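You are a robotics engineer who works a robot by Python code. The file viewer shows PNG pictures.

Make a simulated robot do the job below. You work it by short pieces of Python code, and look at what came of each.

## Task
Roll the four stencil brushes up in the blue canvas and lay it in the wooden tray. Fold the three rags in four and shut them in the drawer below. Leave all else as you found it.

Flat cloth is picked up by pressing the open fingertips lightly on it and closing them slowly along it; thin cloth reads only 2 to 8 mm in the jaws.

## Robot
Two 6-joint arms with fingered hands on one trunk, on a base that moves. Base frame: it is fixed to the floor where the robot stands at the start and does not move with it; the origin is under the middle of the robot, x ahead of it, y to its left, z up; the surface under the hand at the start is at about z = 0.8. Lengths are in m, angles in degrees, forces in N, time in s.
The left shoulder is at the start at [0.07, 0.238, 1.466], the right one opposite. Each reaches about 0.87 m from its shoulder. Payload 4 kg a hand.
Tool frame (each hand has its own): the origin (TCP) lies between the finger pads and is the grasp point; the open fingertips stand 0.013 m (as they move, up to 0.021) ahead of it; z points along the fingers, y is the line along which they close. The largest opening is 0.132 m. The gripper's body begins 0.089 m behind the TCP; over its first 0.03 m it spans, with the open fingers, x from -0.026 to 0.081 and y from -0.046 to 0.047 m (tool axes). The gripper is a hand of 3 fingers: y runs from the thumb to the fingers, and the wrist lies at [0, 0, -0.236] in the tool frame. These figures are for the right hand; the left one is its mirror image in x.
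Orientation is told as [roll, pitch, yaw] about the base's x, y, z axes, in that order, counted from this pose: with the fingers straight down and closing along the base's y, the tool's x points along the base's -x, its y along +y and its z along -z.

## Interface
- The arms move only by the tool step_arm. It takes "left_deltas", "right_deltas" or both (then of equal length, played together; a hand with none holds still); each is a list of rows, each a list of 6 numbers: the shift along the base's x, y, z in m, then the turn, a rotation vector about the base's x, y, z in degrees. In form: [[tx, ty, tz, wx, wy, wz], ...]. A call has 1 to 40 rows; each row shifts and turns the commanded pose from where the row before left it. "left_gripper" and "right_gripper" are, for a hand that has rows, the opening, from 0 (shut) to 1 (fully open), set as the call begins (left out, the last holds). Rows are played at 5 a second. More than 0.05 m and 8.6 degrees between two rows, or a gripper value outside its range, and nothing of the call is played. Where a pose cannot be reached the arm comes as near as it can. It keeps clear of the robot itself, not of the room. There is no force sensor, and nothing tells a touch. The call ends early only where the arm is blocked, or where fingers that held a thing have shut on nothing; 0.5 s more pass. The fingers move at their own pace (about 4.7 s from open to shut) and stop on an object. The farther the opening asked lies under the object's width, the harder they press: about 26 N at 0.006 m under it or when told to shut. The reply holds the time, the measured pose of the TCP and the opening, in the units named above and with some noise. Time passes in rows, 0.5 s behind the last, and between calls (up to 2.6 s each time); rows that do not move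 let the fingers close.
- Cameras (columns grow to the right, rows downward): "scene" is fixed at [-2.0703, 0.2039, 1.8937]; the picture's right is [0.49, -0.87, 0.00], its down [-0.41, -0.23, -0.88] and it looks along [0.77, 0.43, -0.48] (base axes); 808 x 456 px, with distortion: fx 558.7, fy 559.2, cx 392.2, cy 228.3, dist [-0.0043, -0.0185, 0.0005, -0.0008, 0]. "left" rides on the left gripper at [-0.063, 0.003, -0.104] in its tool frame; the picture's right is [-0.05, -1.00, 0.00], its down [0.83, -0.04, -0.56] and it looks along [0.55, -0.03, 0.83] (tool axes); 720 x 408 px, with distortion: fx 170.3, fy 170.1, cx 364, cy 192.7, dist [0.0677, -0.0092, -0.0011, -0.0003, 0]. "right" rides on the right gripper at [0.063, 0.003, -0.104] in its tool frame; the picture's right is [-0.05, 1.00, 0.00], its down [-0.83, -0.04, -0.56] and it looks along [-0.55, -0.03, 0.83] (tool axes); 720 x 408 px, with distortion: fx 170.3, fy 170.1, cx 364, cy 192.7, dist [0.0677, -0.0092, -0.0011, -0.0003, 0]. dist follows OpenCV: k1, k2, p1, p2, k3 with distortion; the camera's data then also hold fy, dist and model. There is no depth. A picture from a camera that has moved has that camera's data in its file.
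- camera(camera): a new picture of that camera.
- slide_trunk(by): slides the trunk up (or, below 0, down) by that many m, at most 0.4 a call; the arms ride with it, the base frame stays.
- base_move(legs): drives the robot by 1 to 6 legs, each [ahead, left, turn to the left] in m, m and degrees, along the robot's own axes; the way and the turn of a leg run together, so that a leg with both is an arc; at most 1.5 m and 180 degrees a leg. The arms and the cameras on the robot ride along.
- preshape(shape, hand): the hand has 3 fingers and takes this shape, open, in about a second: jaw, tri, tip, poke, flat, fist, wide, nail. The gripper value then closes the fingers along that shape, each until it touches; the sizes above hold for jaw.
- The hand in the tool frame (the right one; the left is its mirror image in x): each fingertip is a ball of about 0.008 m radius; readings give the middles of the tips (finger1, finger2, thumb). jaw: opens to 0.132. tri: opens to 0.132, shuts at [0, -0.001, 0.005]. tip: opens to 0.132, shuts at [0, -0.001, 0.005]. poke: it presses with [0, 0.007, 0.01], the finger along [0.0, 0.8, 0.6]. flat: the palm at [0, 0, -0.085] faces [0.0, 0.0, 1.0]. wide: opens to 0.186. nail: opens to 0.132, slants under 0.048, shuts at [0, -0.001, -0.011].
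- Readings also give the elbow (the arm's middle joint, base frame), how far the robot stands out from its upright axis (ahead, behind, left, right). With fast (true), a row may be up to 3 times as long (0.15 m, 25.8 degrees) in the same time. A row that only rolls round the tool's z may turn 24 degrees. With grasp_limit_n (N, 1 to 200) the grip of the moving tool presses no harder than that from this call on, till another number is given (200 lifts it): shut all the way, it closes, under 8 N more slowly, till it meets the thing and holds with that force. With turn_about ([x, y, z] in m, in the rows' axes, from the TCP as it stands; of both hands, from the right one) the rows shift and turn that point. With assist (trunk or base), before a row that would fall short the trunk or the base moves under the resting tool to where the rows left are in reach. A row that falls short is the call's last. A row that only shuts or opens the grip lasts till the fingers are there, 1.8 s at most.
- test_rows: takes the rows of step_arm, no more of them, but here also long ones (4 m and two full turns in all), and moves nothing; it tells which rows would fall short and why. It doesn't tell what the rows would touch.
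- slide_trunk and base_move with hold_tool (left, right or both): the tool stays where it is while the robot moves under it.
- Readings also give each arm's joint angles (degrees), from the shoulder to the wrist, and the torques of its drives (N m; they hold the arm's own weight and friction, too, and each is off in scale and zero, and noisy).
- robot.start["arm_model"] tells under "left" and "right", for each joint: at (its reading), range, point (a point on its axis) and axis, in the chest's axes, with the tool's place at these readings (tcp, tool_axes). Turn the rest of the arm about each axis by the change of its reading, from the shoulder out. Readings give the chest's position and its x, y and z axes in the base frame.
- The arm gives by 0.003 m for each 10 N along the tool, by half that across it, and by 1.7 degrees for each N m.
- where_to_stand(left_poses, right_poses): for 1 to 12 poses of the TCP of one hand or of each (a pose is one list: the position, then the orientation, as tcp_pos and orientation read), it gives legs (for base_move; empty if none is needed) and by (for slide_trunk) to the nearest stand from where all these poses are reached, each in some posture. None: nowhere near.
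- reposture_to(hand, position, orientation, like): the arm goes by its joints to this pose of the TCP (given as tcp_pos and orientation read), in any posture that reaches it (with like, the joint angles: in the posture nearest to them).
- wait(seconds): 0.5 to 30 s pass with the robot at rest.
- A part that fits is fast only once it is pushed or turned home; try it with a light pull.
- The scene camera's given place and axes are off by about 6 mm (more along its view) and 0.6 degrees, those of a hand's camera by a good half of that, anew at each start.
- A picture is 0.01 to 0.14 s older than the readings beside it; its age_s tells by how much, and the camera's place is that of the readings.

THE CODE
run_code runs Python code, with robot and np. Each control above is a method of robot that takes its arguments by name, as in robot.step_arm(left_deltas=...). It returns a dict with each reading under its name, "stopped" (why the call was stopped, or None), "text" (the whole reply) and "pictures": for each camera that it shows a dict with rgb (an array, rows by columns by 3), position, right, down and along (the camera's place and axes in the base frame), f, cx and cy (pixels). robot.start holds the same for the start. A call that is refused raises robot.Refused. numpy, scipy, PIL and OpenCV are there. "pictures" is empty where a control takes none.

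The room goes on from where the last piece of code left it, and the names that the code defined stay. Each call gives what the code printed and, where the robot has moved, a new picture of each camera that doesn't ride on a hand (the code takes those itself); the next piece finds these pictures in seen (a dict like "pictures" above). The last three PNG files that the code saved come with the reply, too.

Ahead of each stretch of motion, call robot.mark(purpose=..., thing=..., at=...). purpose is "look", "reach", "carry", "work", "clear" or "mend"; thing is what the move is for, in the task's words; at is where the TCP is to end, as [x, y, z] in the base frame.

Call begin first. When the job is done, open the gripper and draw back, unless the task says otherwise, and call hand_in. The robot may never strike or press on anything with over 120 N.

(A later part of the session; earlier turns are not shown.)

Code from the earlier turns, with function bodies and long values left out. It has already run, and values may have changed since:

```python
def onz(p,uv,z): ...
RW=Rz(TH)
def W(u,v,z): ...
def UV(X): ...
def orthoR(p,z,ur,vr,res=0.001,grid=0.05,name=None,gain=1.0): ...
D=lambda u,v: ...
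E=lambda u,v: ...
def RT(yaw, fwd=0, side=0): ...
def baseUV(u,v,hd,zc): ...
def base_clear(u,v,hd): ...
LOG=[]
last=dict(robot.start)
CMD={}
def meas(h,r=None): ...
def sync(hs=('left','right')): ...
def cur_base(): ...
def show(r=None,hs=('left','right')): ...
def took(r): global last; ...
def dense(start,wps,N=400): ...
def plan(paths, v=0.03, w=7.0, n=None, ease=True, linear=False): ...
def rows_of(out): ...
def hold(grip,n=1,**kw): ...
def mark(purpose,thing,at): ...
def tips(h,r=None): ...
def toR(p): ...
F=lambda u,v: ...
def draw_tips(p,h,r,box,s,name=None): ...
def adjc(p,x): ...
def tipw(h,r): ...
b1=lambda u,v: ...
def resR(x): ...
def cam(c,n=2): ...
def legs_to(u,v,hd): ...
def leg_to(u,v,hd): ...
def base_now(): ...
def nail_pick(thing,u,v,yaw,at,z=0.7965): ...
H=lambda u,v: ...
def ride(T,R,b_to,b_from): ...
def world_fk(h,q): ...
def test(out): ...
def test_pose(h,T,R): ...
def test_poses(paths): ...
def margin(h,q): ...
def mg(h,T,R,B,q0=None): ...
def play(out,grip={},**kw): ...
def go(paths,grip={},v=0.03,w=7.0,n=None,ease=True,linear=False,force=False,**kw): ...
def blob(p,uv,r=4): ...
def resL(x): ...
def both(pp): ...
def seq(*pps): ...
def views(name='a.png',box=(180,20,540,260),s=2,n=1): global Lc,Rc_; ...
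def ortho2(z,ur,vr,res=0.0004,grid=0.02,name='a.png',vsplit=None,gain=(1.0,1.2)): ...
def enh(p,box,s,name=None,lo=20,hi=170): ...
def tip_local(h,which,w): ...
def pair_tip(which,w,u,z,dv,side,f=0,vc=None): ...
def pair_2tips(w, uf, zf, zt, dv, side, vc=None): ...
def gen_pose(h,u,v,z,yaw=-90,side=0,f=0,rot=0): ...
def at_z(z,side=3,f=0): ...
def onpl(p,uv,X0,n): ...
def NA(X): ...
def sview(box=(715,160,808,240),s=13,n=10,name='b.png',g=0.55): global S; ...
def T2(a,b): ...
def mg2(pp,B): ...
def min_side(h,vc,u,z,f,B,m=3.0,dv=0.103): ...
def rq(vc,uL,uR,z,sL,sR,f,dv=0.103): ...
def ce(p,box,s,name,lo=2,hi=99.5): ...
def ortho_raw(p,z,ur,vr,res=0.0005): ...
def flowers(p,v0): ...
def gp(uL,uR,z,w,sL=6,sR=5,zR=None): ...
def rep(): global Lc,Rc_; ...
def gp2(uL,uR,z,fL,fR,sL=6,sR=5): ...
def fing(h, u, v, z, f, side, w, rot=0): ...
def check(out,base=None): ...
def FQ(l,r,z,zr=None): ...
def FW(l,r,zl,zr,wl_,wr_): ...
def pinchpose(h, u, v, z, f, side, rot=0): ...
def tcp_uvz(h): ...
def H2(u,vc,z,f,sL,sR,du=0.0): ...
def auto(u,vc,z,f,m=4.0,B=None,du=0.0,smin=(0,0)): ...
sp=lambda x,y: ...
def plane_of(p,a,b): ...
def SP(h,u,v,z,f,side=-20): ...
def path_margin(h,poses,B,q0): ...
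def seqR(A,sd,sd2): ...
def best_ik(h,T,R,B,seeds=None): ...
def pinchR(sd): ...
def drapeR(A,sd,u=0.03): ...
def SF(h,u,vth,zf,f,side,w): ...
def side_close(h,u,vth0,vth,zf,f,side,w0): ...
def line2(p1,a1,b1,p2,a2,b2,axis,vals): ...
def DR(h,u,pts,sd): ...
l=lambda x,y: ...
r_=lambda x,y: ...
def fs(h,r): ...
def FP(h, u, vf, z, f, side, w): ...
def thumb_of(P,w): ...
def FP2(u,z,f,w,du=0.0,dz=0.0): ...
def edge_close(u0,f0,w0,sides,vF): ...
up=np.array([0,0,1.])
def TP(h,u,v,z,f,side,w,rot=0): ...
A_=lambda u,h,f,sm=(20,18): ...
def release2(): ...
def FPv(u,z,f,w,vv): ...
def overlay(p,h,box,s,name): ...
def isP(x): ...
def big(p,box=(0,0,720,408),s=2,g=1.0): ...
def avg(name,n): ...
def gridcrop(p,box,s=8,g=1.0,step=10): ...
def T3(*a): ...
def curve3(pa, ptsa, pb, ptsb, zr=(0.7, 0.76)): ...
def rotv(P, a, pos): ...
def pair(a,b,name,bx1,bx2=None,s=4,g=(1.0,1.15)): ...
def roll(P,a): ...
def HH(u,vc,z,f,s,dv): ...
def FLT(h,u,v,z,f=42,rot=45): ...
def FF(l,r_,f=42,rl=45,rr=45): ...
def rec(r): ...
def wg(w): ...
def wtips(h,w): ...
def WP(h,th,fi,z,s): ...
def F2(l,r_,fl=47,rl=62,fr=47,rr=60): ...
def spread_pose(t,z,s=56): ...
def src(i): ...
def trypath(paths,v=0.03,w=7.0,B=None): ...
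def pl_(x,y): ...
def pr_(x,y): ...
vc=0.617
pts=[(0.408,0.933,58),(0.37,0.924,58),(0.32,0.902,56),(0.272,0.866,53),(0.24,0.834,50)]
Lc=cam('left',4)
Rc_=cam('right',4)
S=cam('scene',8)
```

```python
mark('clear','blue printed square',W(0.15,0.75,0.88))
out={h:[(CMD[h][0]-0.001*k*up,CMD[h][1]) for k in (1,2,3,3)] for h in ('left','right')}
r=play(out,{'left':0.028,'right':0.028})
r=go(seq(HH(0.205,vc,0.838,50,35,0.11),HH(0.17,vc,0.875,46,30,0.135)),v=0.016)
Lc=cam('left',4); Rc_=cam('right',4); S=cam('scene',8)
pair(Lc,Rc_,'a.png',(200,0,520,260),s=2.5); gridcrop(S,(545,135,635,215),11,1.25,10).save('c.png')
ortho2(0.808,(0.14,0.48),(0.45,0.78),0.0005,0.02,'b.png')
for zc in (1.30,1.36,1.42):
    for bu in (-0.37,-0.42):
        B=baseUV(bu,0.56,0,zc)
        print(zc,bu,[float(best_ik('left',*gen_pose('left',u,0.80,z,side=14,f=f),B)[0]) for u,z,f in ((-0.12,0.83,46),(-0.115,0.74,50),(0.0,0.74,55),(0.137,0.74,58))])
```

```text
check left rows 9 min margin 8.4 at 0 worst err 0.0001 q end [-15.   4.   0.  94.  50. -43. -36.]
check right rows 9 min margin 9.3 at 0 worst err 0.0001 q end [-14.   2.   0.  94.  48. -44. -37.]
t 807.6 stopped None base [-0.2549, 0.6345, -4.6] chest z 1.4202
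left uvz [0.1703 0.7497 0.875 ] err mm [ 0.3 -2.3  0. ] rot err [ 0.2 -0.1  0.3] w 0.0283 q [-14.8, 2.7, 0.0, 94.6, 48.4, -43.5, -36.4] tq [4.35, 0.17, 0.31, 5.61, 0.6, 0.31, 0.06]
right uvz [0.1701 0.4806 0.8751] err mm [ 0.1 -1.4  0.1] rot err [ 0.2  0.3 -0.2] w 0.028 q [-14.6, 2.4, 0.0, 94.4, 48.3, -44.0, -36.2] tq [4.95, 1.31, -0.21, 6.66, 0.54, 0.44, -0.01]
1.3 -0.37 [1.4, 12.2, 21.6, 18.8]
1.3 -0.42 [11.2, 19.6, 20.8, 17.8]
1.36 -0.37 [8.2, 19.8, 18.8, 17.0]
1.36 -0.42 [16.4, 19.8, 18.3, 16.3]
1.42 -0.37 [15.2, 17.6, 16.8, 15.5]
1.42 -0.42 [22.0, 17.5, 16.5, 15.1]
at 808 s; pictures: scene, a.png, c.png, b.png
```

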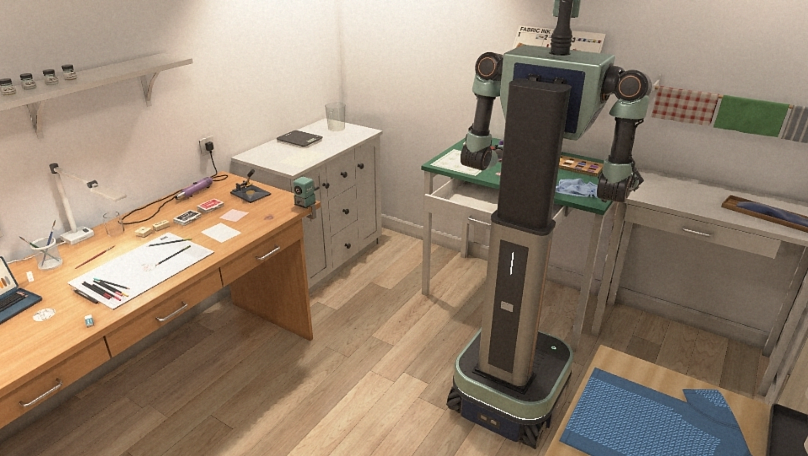

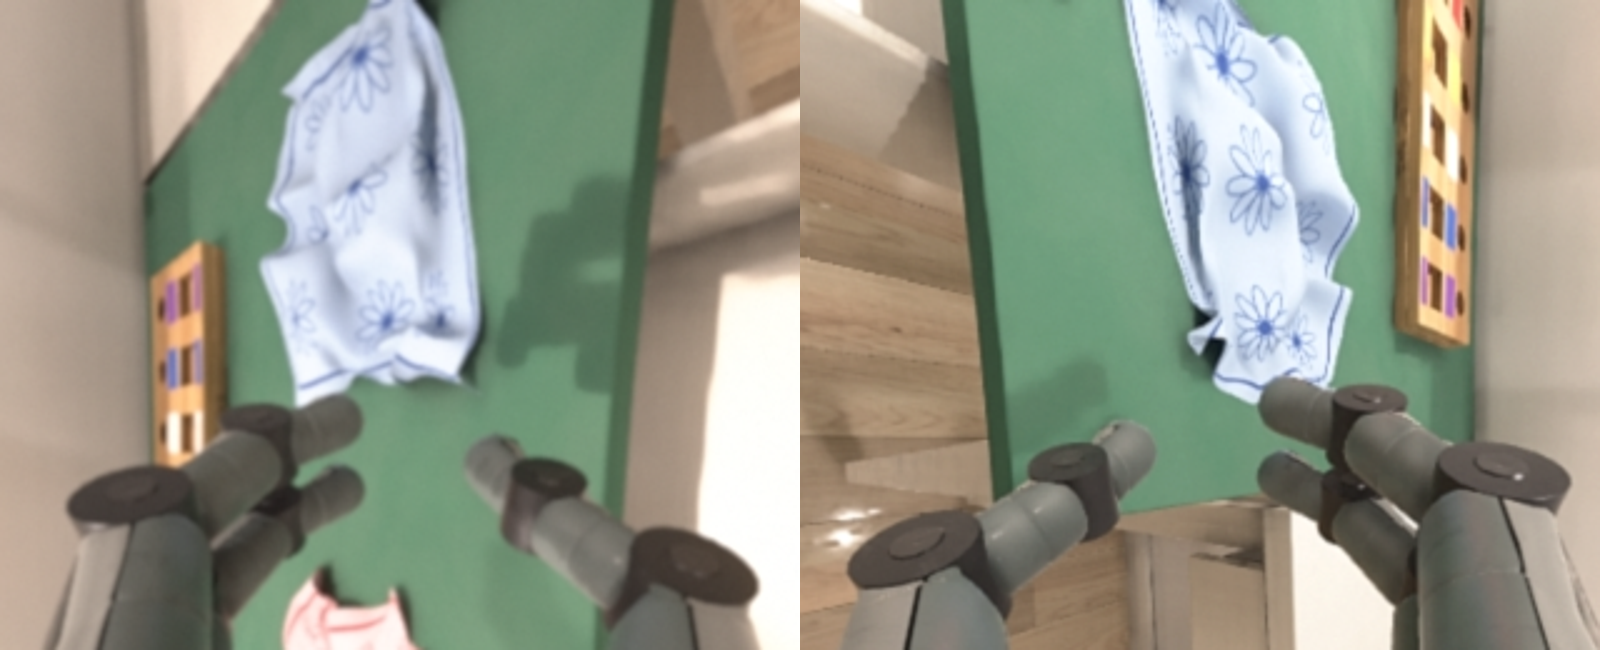

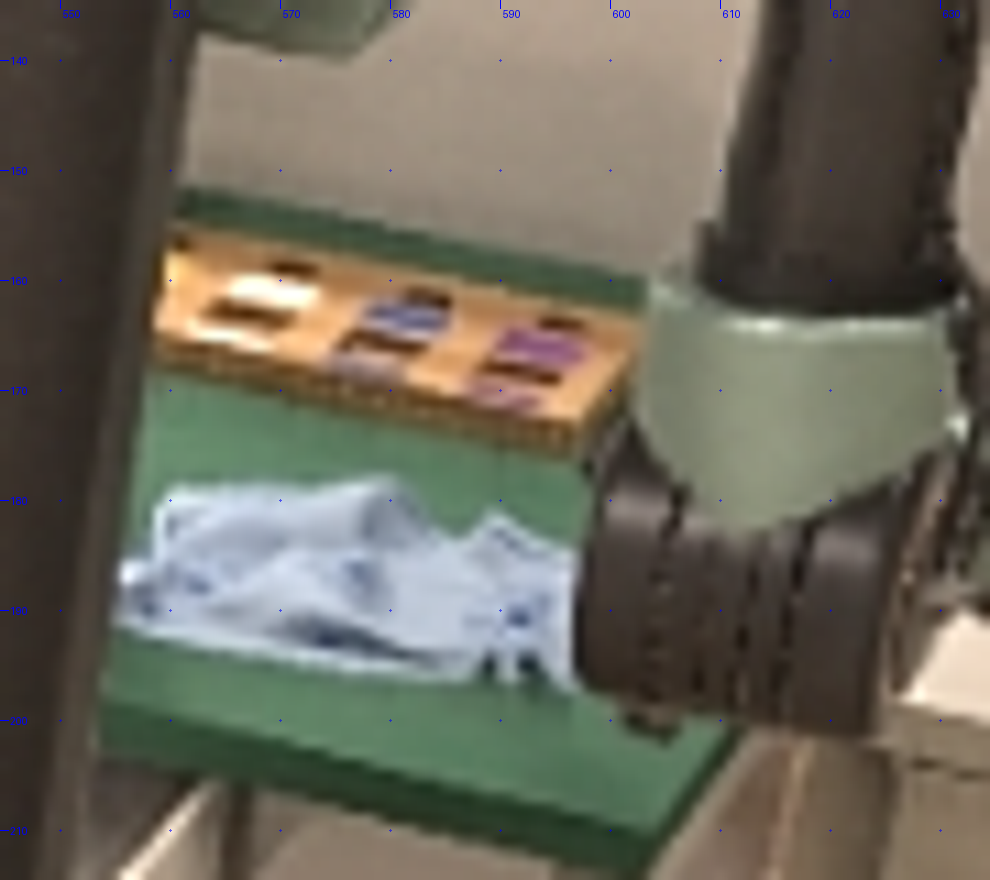

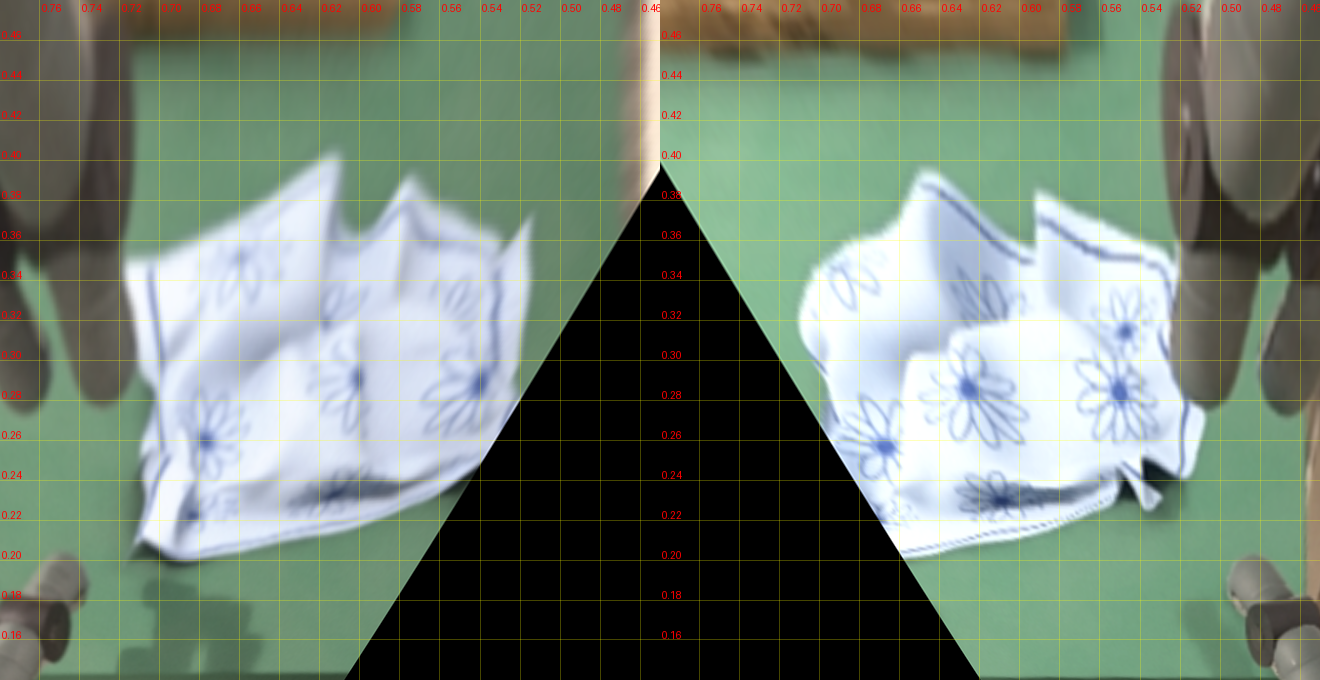

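```python
S=cam('scene',16)
for z in (0.72,0.76,0.80):
    print(z,UV(onz(S,(600.5,345),z)).round(3),UV(onz(S,(807,410),z)).round(3),UV(onz(S,(545,455),z)).round(3))
gridcrop(S,(610,60,808,290),6,1.15).save('a.png')
gridcrop(S,(560,180,808,456),4,1.15,20).save('b.png')
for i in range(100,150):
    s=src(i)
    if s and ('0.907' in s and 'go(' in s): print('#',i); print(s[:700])
```

```text
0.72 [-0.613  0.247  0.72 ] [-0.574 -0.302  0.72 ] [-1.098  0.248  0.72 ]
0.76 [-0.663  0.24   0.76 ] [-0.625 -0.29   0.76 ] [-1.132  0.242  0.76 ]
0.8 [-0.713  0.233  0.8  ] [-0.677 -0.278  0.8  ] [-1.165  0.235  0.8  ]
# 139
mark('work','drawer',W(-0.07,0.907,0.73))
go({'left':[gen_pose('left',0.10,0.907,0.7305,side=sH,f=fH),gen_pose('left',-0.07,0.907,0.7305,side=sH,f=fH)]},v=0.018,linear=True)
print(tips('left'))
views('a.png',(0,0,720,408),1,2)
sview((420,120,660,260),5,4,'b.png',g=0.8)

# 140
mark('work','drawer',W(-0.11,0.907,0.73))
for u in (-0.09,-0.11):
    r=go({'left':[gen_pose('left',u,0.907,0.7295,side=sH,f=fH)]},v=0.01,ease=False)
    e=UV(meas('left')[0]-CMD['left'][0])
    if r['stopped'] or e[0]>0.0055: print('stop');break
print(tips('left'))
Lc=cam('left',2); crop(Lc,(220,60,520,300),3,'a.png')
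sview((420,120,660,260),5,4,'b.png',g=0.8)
at 808 s; pictures: a.png, b.png
```

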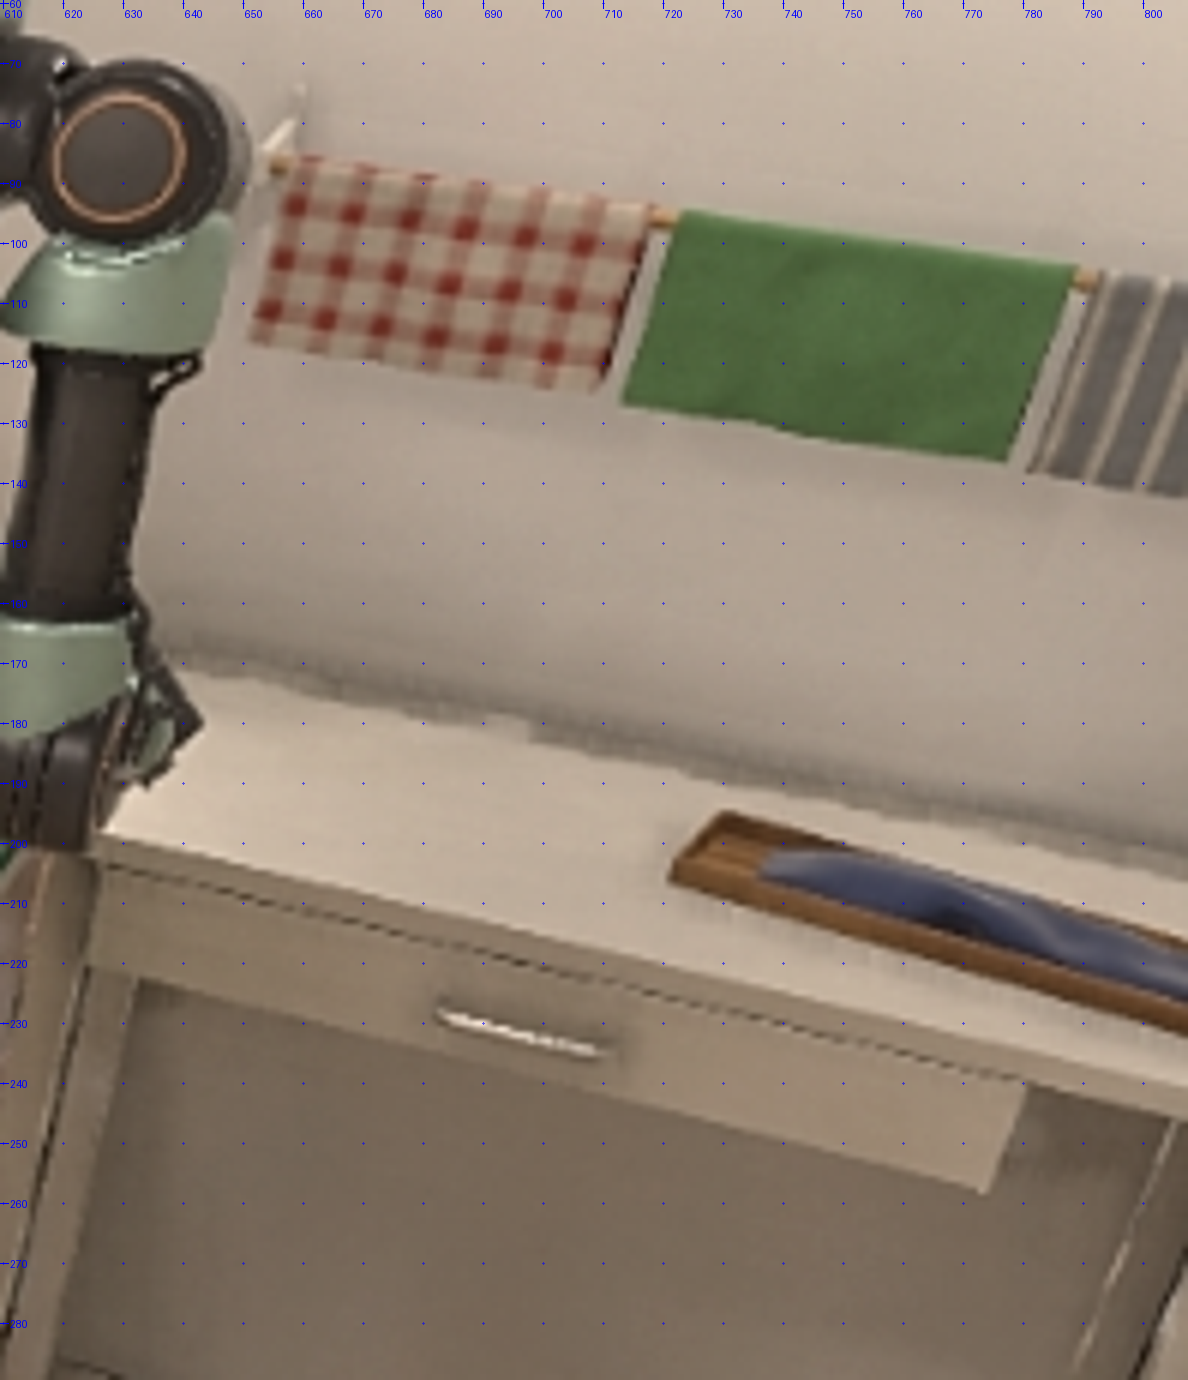

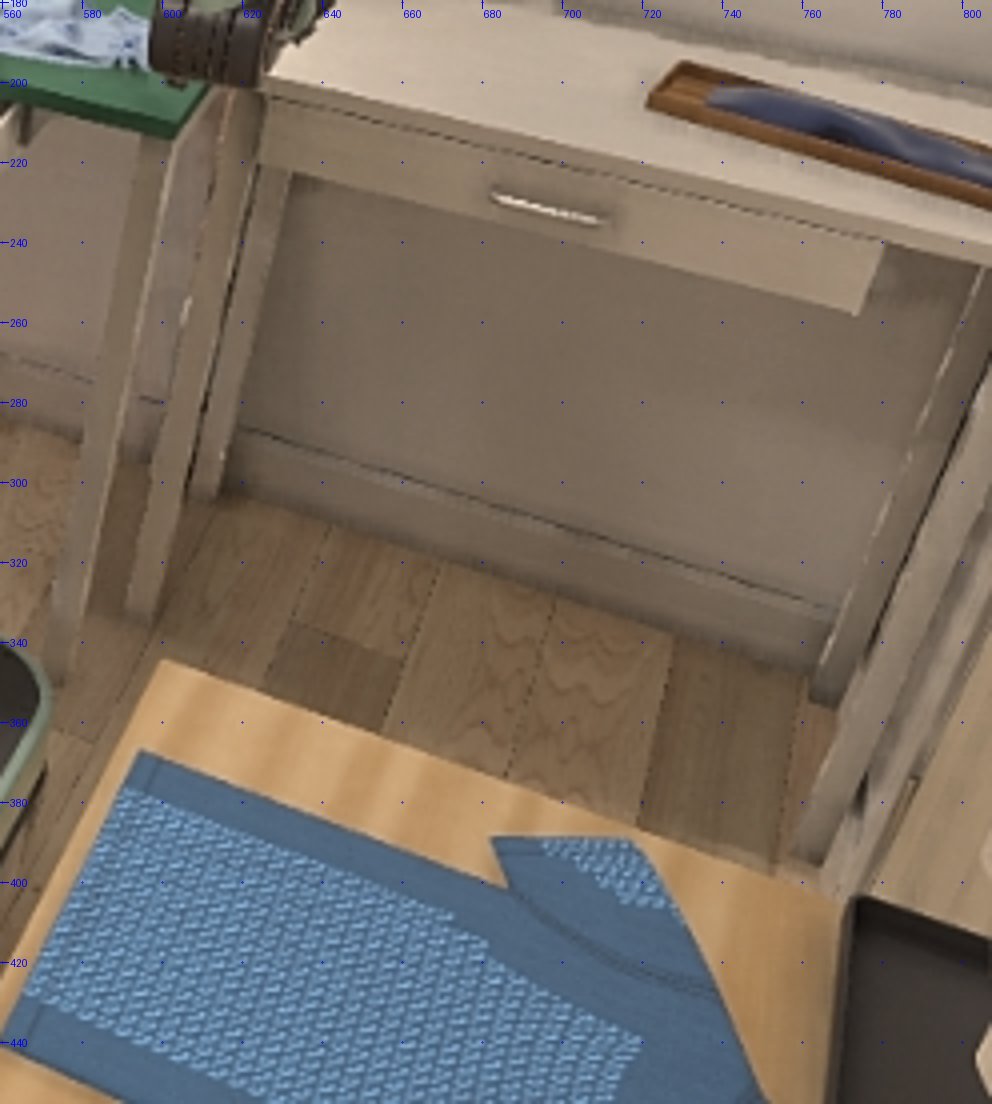

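```python
B=cur_base()
for v_ in (0.80,0.82):
  for f0 in (40,48):
    print(v_,f0,[(float(m[0]),None if m[1] is None else m[1][:4].tolist()) for m in [best_ik('left',*gen_pose('left',u,v_,z,side=16,f=f),B) for u,z,f in ((-0.115,0.82,f0),(-0.112,0.745,f0),(0.137,0.74,56))]])
print({k:v for k,v in last.items() if 'stand' in k or 'elbow' in k or 'out' in k})
```

```text
0.8 40 [(8.9, [-57.0, 3.0, 0.0, 107.0]), (11.7, [-46.0, 2.0, 0.0, 87.0]), (11.2, [-12.0, 2.0, 0.0, 59.0])]
0.8 48 [(9.1, [-57.0, 3.0, 0.0, 101.0]), (11.5, [-45.0, 2.0, 0.0, 80.0]), (11.2, [-12.0, 2.0, 0.0, 59.0])]
0.82 40 [(8.8, [-57.0, 8.0, 0.0, 106.0]), (14.8, [-46.0, 5.0, 0.0, 87.0]), (13.5, [-12.0, 4.0, 0.0, 59.0])]
0.82 48 [(9.1, [-57.0, 7.0, 0.0, 100.0]), (14.3, [-45.0, 5.0, 0.0, 79.0]), (13.5, [-12.0, 4.0, 0.0, 59.0])]
{'left_elbow': [-0.218, 0.886, 1.103], 'right_elbow': [-0.255, 0.383, 1.103], "left joints allow a turn about the tool's z of": [130.0, -210.0], "right joints allow a turn about the tool's z of": [210.0, -130.0], 'stands out': [0.51, 0.26, 0.32, 0.32]}
at 808 s; pictures: none, as the robot has not moved
```

```python
mark('mend','drawer of the green table, opened by mistake: shut it',W(0.131,0.80,0.738))
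G=lambda u,z,f: gen_pose('left',u,0.80,z,side=15,f=f)
r=go({'left':[gen_pose('left',0.02,0.785,0.86,side=22,f=46),G(-0.108,0.815,46),G(-0.128,0.765,47),G(-0.116,0.738,48)]},{'left':0.0},v=0.03)
print(tips('left'))
r=go({'left':[G(0.124,0.738,56)]},v=0.02,linear=True)
print(tips('left'))
Lc=cam('left',4); S=cam('scene',8)
big(Lc,(200,40,520,260),3,1.0).save('a.png'); gridcrop(S,(410,150,620,260),6,1.15).save('c.png')
```

```text
check left rows 15 min margin 10.2 at 10 worst err 0.0001 q end [ -45.    1.    0.   78.  135.  -21. -136.]
t 811.6 stopped None base [-0.2549, 0.6345, -4.6] chest z 1.4202
left uvz [-0.1159  0.7978  0.7382] err mm [ 0.1 -2.2  0.2] rot err [ 0.  -0.1  0.1] w 0.0 q [-44.5, 1.0, 0.0, 77.8, 134.7, -21.0, -135.6] tq [-5.82, 0.18, 0.36, 2.71, 0.26, -0.69, 0.09]
[[-0.1119  0.7844  0.7397]
 [-0.1072  0.8086  0.7367]
 [-0.1162  0.7969  0.733 ]]
check left rows 14 min margin 10.8 at 13 worst err 0.0001 q end [ -14.    1.    0.   61.  121.  -18. -120.]
t 814.9 stopped None base [-0.2549, 0.6346, -4.6] chest z 1.4202
left uvz [0.1223 0.798  0.7375] err mm [-1.7 -2.  -0.5] rot err [ 0.3 -0.1 -0.1] w 0.0 q [-13.8, 0.9, 0.0, 61.0, 120.1, -17.6, -120.7] tq [4.81, -0.23, 0.32, 5.31, 0.33, -0.68, 0.06]
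[[0.1248 0.7858 0.7401]
 [0.129  0.809  0.7357]
 [0.1216 0.7973 0.7311]]
at 815 s; pictures: scene, a.png, c.png
```

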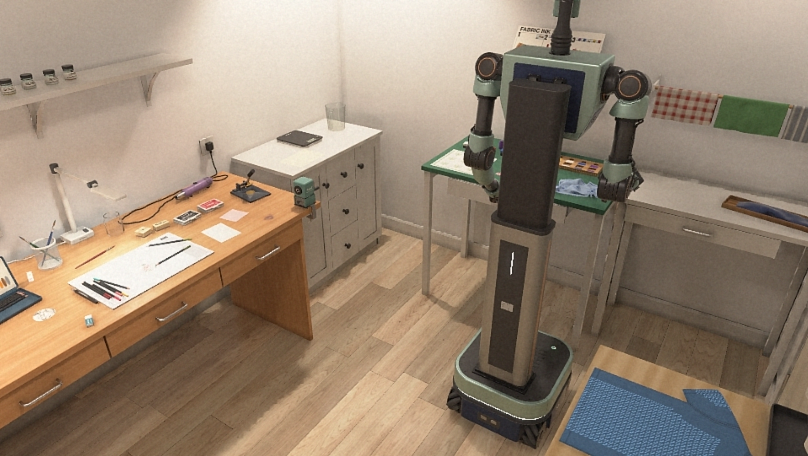

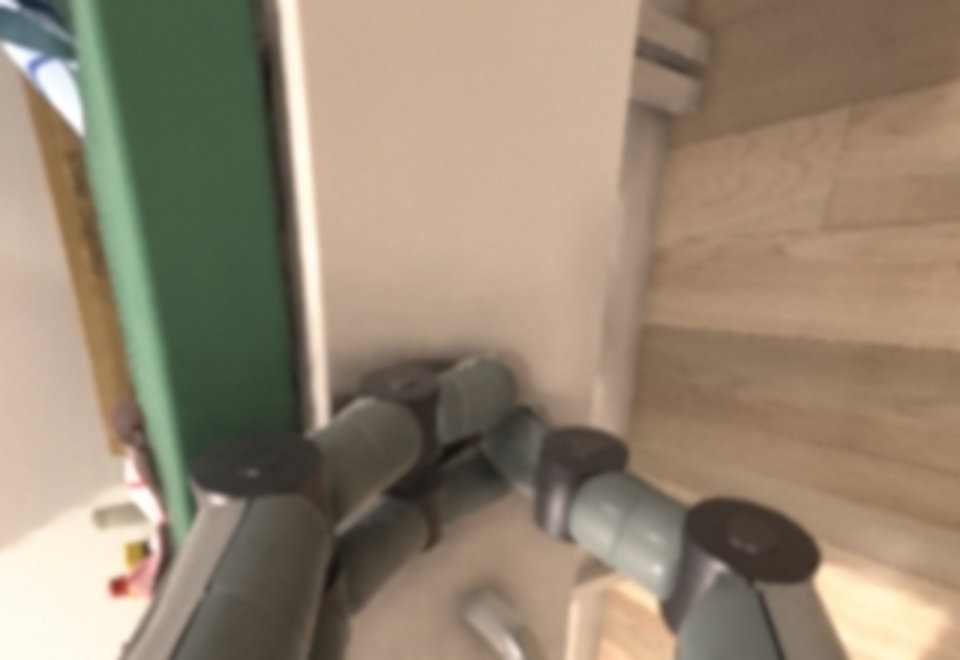

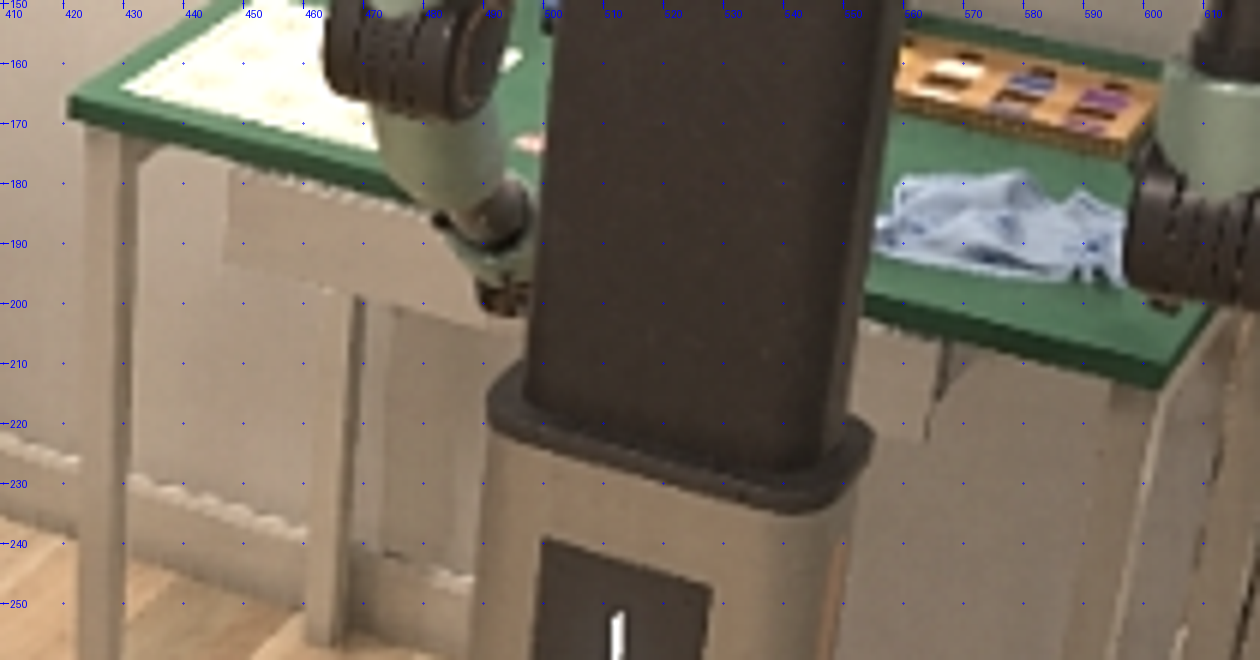

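```python
r=go({'left':[G(0.1375,0.738,56)]},v=0.004,ease=False); print(tips('left'))
Lc=cam('left',4)
big(Lc,(200,40,520,260),3,1.0).save('a.png')
```

```text
check left rows 4 min margin 10.8 at 3 worst err 0.0001 q end [ -12.    1.    0.   59.  120.  -18. -119.]
t 816.1 stopped None base [-0.2549, 0.6345, -4.6] chest z 1.4202
left uvz [0.1349 0.7979 0.7375] err mm [-2.6 -2.1 -0.5] rot err [ 0.3 -0.1 -0.1] w 0.0 q [-11.8, 0.8, 0.0, 59.3, 118.9, -17.4, -119.6] tq [6.6, 0.07, 0.36, 5.48, 0.47, -0.54, 0.03]
[[0.1386 0.7849 0.7388]
 [0.1407 0.8087 0.7357]
 [0.1342 0.7972 0.7311]]
at 816 s; pictures: scene, a.png
```

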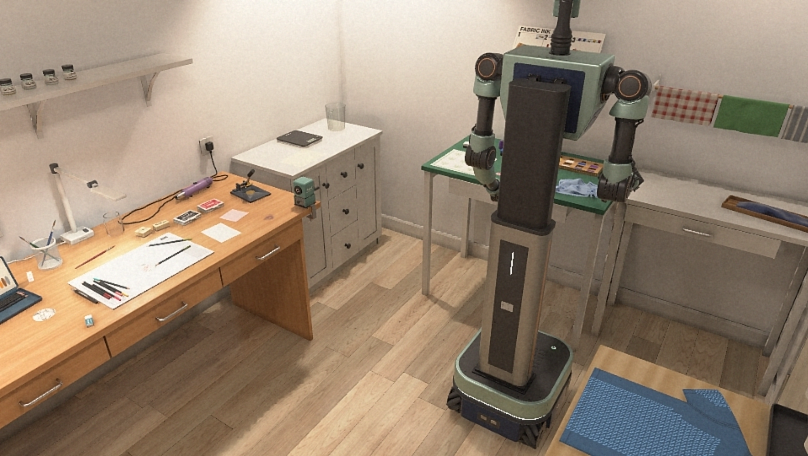

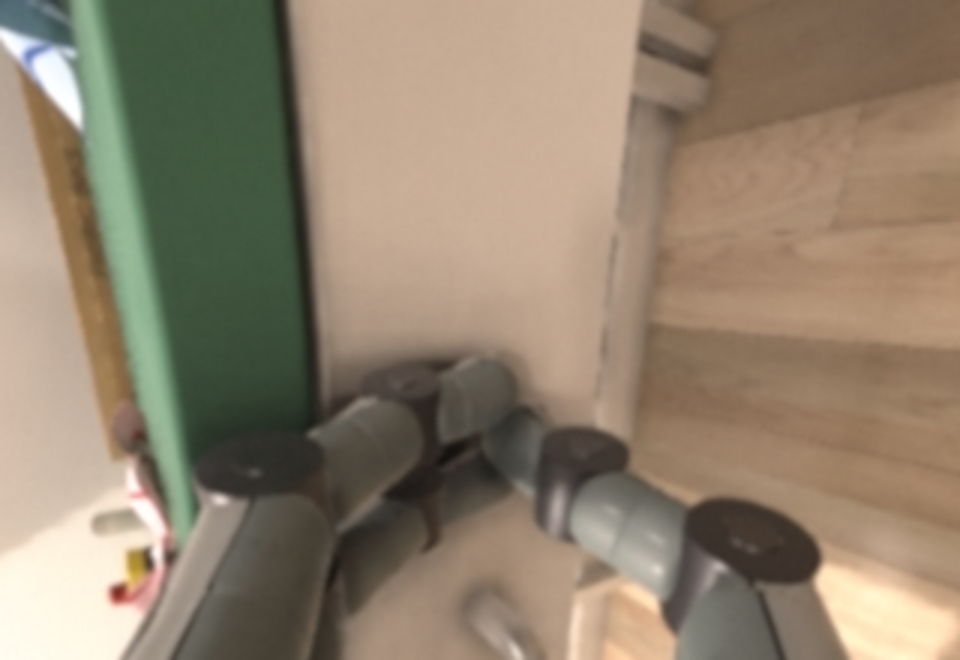

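```python
seen_=set()
for l in LOG:
    if l.get('stopped'):
        k=str(l['stopped'])[:60]
        if k not in seen_: seen_.add(k); print(l['t'],l['stopped'],'|',[x for x in l['text'].split('\n') if 'back' in x or 'stop' in x][:3])
S=cam('scene',16)
def onu(p,px,u): return UV(onpl(p,px,W(u,0,0),RW@np.array([1.,0,0])))
print('front edge',[UV(onz(S,px,0.80)).round(3).tolist() for px in ((627,198.5),(700,216),(800,239.5))])
print('back edge',[UV(onz(S,px,0.80)).round(3).tolist() for px in ((640,171),(700,183.5),(800,204))])
print('front panel',[onu(S,px,0.305).round(3).tolist() for px in ((624,220),(773.5,258.5),(780,240.5))])
print('handle',[onu(S,px,0.275).round(3).tolist() for px in ((683,228.5),(710,235))])
for u in (0.53,0.56):
    print(u,'rags',[onu(S,px,u).round(3).tolist() for px in ((658,85.5),(718,94),(651,116.5),(709,124.5),(723,94.5),(789,104),(713,126.5),(777,136.5),(792.5,105),(780.5,138))])
```

```text
14.9 stopped in row 5 (right hand): the held thing left the tool; the commanded pose is now the measured one | ['stopped in row 5 (right hand): the held thing left the tool; the commanded pose is now the measured one']
219.0 stopped in row 3 (left hand): the held thing left the tool; the commanded pose is now the measured one | ['stopped in row 3 (left hand): the held thing left the tool; the commanded pose is now the measured one']
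220.9 stopped in row 1 (right hand): the held thing left the tool; the commanded pose is now the measured one | ['stopped in row 1 (right hand): the held thing left the tool; the commanded pose is now the measured one']
236.1 stopped in row 2 (left hand): the held thing left the tool; the commanded pose is now the measured one | ['stopped in row 2 (left hand): the held thing left the tool; the commanded pose is now the measured one']
255.0 stopped in row 7 (right hand): the arm was blocked; the commanded pose is now the measured one | ['stopped in row 7 (right hand): the arm was blocked; the commanded pose is now the measured one']
front edge [[0.312, 0.401, 0.8], [0.309, 0.108, 0.8], [0.312, -0.247, 0.8]]
back edge [[0.656, 0.421, 0.8], [0.657, 0.155, 0.8], [0.667, -0.242, 0.8]]
front panel [[0.305, 0.393, 0.699], [0.305, -0.187, 0.697], [0.305, -0.185, 0.779]]
handle [[0.275, 0.155, 0.743], [0.275, 0.052, 0.744]]
0.53 rags [[0.53, 0.409, 1.246], [0.53, 0.177, 1.246], [0.53, 0.41, 1.109], [0.53, 0.179, 1.116], [0.53, 0.158, 1.247], [0.53, -0.075, 1.247], [0.53, 0.162, 1.11], [0.53, -0.071, 1.114], [0.53, -0.087, 1.246], [0.53, -0.084, 1.11]]
0.56 rags [[0.56, 0.414, 1.239], [0.56, 0.178, 1.239], [0.56, 0.414, 1.1], [0.56, 0.18, 1.107], [0.56, 0.16, 1.24], [0.56, -0.076, 1.24], [0.56, 0.163, 1.102], [0.56, -0.073, 1.105], [0.56, -0.088, 1.238], [0.56, -0.086, 1.101]]
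at 816 s; pictures: none, as the robot has not moved
```

```python
mark('clear','drawer of the green table',W(0.08,0.78,1.02))
pl=[G(0.085,0.745,56),gen_pose('left',0.055,0.79,0.86,side=20,f=60),gen_pose('left',0.10,0.78,1.02,side=26,f=66)]
pr=[gen_pose('right',0.15,0.48,0.878,side=29,f=47),gen_pose('right',0.10,0.48,0.88,side=27,f=50),gen_pose('right',0.055,0.48,0.87,side=25,f=52)]
r=go({'left':pl,'right':pr},{'left':0.045,'right':0.04},v=0.035)
mark('reach','drawer below the rags',W(0.28,0.103,0.735))
print(base_clear(-0.15,0.24,0))
r=took(robot.base_move(legs=[leg_to(-0.15,0.24,0)])); sync(); show(); print(base_now())
Lc=cam('left',8); Rc_=cam('right',8); S=cam('scene',8)
big(Lc,s=2,g=1.0).save('a.png'); big(Rc_,s=2,g=1.1).save('b.png')
```

```text
check left rows 12 min margin 10.8 at 0 worst err 0.0001 q end [-39.  12.   0. 126.  57. -26. -41.]
check right rows 12 min margin 10.6 at 11 worst err 0.0001 q end [-36.  -1.   0. 105.  58. -30. -55.]
t 819.5 stopped None base [-0.2549, 0.6345, -4.6] chest z 1.4202
left uvz [0.0991 0.7785 1.02  ] err mm [-0.9 -1.5  0. ] rot err [ 0.4 -0.2  0.1] w 0.0445 q [-39.2, 10.6, 0.0, 125.8, 56.1, -27.4, -42.2] tq [-1.81, 2.19, 0.35, 6.23, 0.42, 0.43, 0.08]
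right uvz [0.0551 0.4785 0.8702] err mm [ 0.1 -1.5  0.2] rot err [ 0.2 -0.   0.2] w 0.0392 q [-36.2, -0.2, 0.0, 104.9, 58.5, -30.2, -55.0] tq [-1.26, 0.09, -0.26, 6.12, 0.49, 0.23, -0.02]
0.12106333933965624
t 821.8 stopped None base [-0.1327, 0.2535, -4.5] chest z 1.4202
left uvz [0.2529 0.4066 1.0192] err mm [0. 0. 0.] rot err [0. 0. 0.] w 0.0445 q [-39.1, 10.7, 0.0, 125.6, 57.0, -27.2, -42.8] tq [-1.84, 2.26, 0.34, 5.97, 0.38, 0.4, 0.07]
right uvz [0.2079 0.1072 0.8689] err mm [0. 0. 0.] rot err [0. 0. 0.] w 0.0392 q [-36.2, -0.3, 0.0, 104.9, 58.5, -30.2, -55.1] tq [-1.65, -0.58, -0.2, 6.56, 0.42, 0.18, 0.06]
[-0.1513  0.2428 -0.2   ]
at 822 s; pictures: scene, a.png, b.png
```

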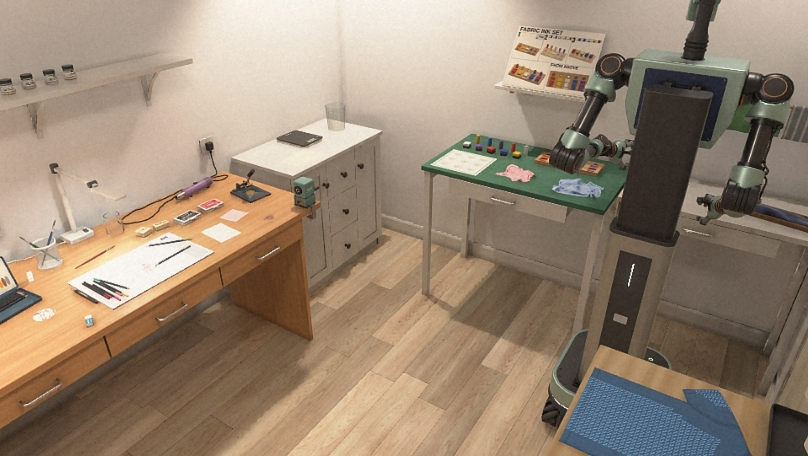

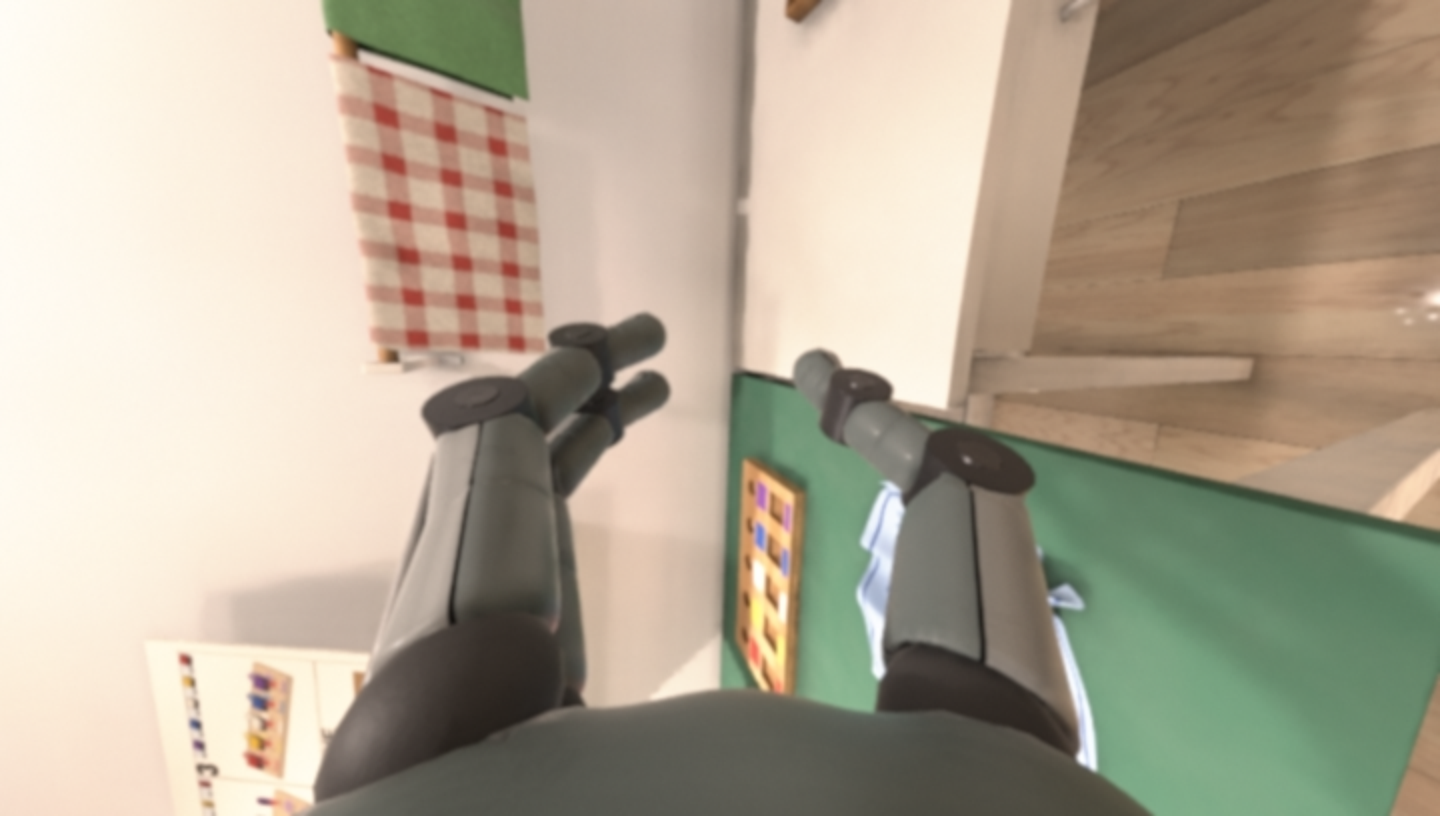

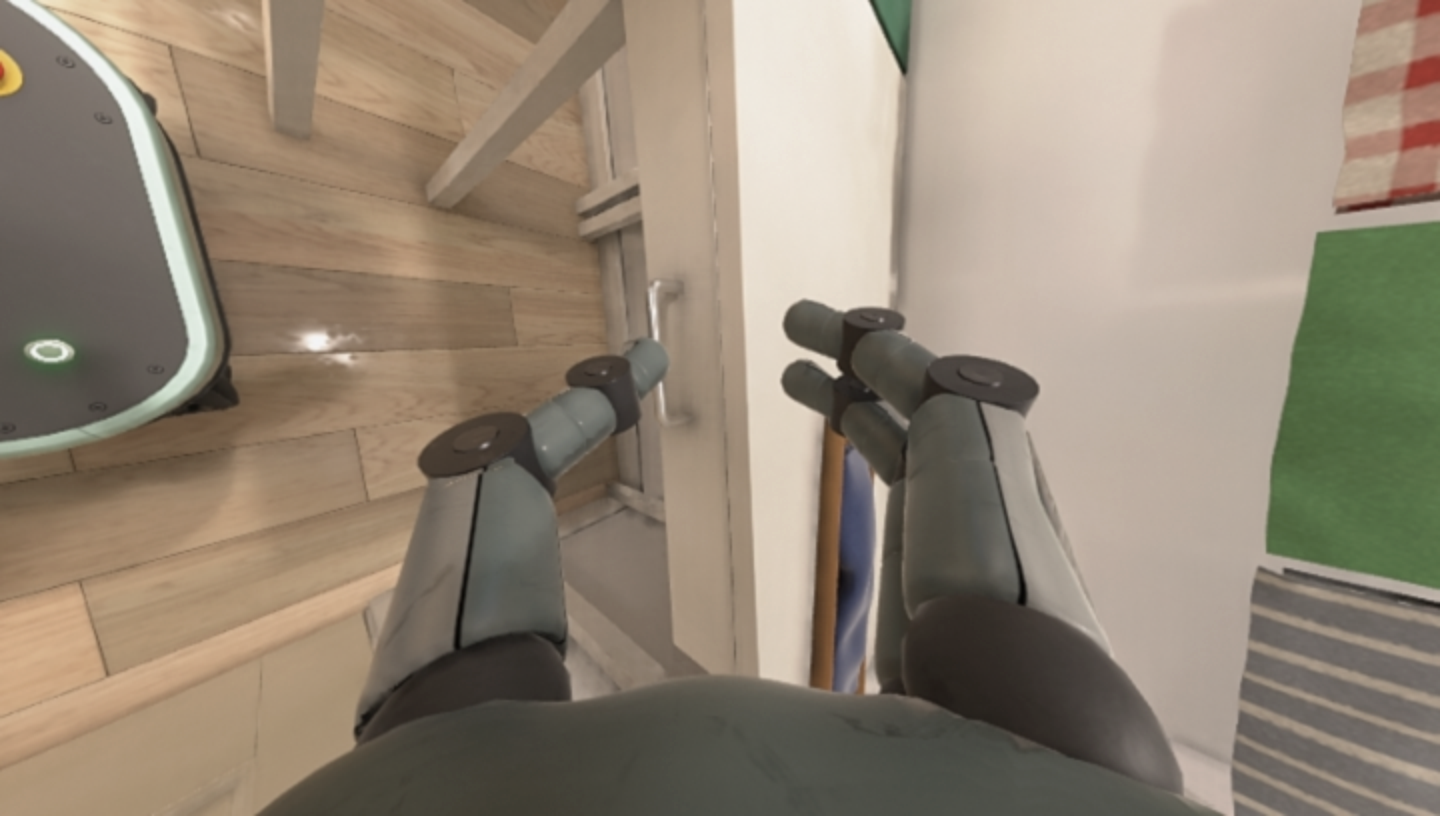

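```python
L_a,R_a=Lc,Rc_
gridcrop(Lc,(150,0,290,200),6,1.0).save('a.png'); gridcrop(Rc_,(300,120,390,230),9,1.1).save('b.png'); gridcrop(Rc_,(600,60,720,340),4,1.2).save('c.png')
print(UV(Lc['position']),UV(Rc_['position']))
```

```text
[0.145  0.3937 1.0706] [0.1167 0.1165 0.9466]
at 822 s; pictures: a.png, b.png, c.png
```

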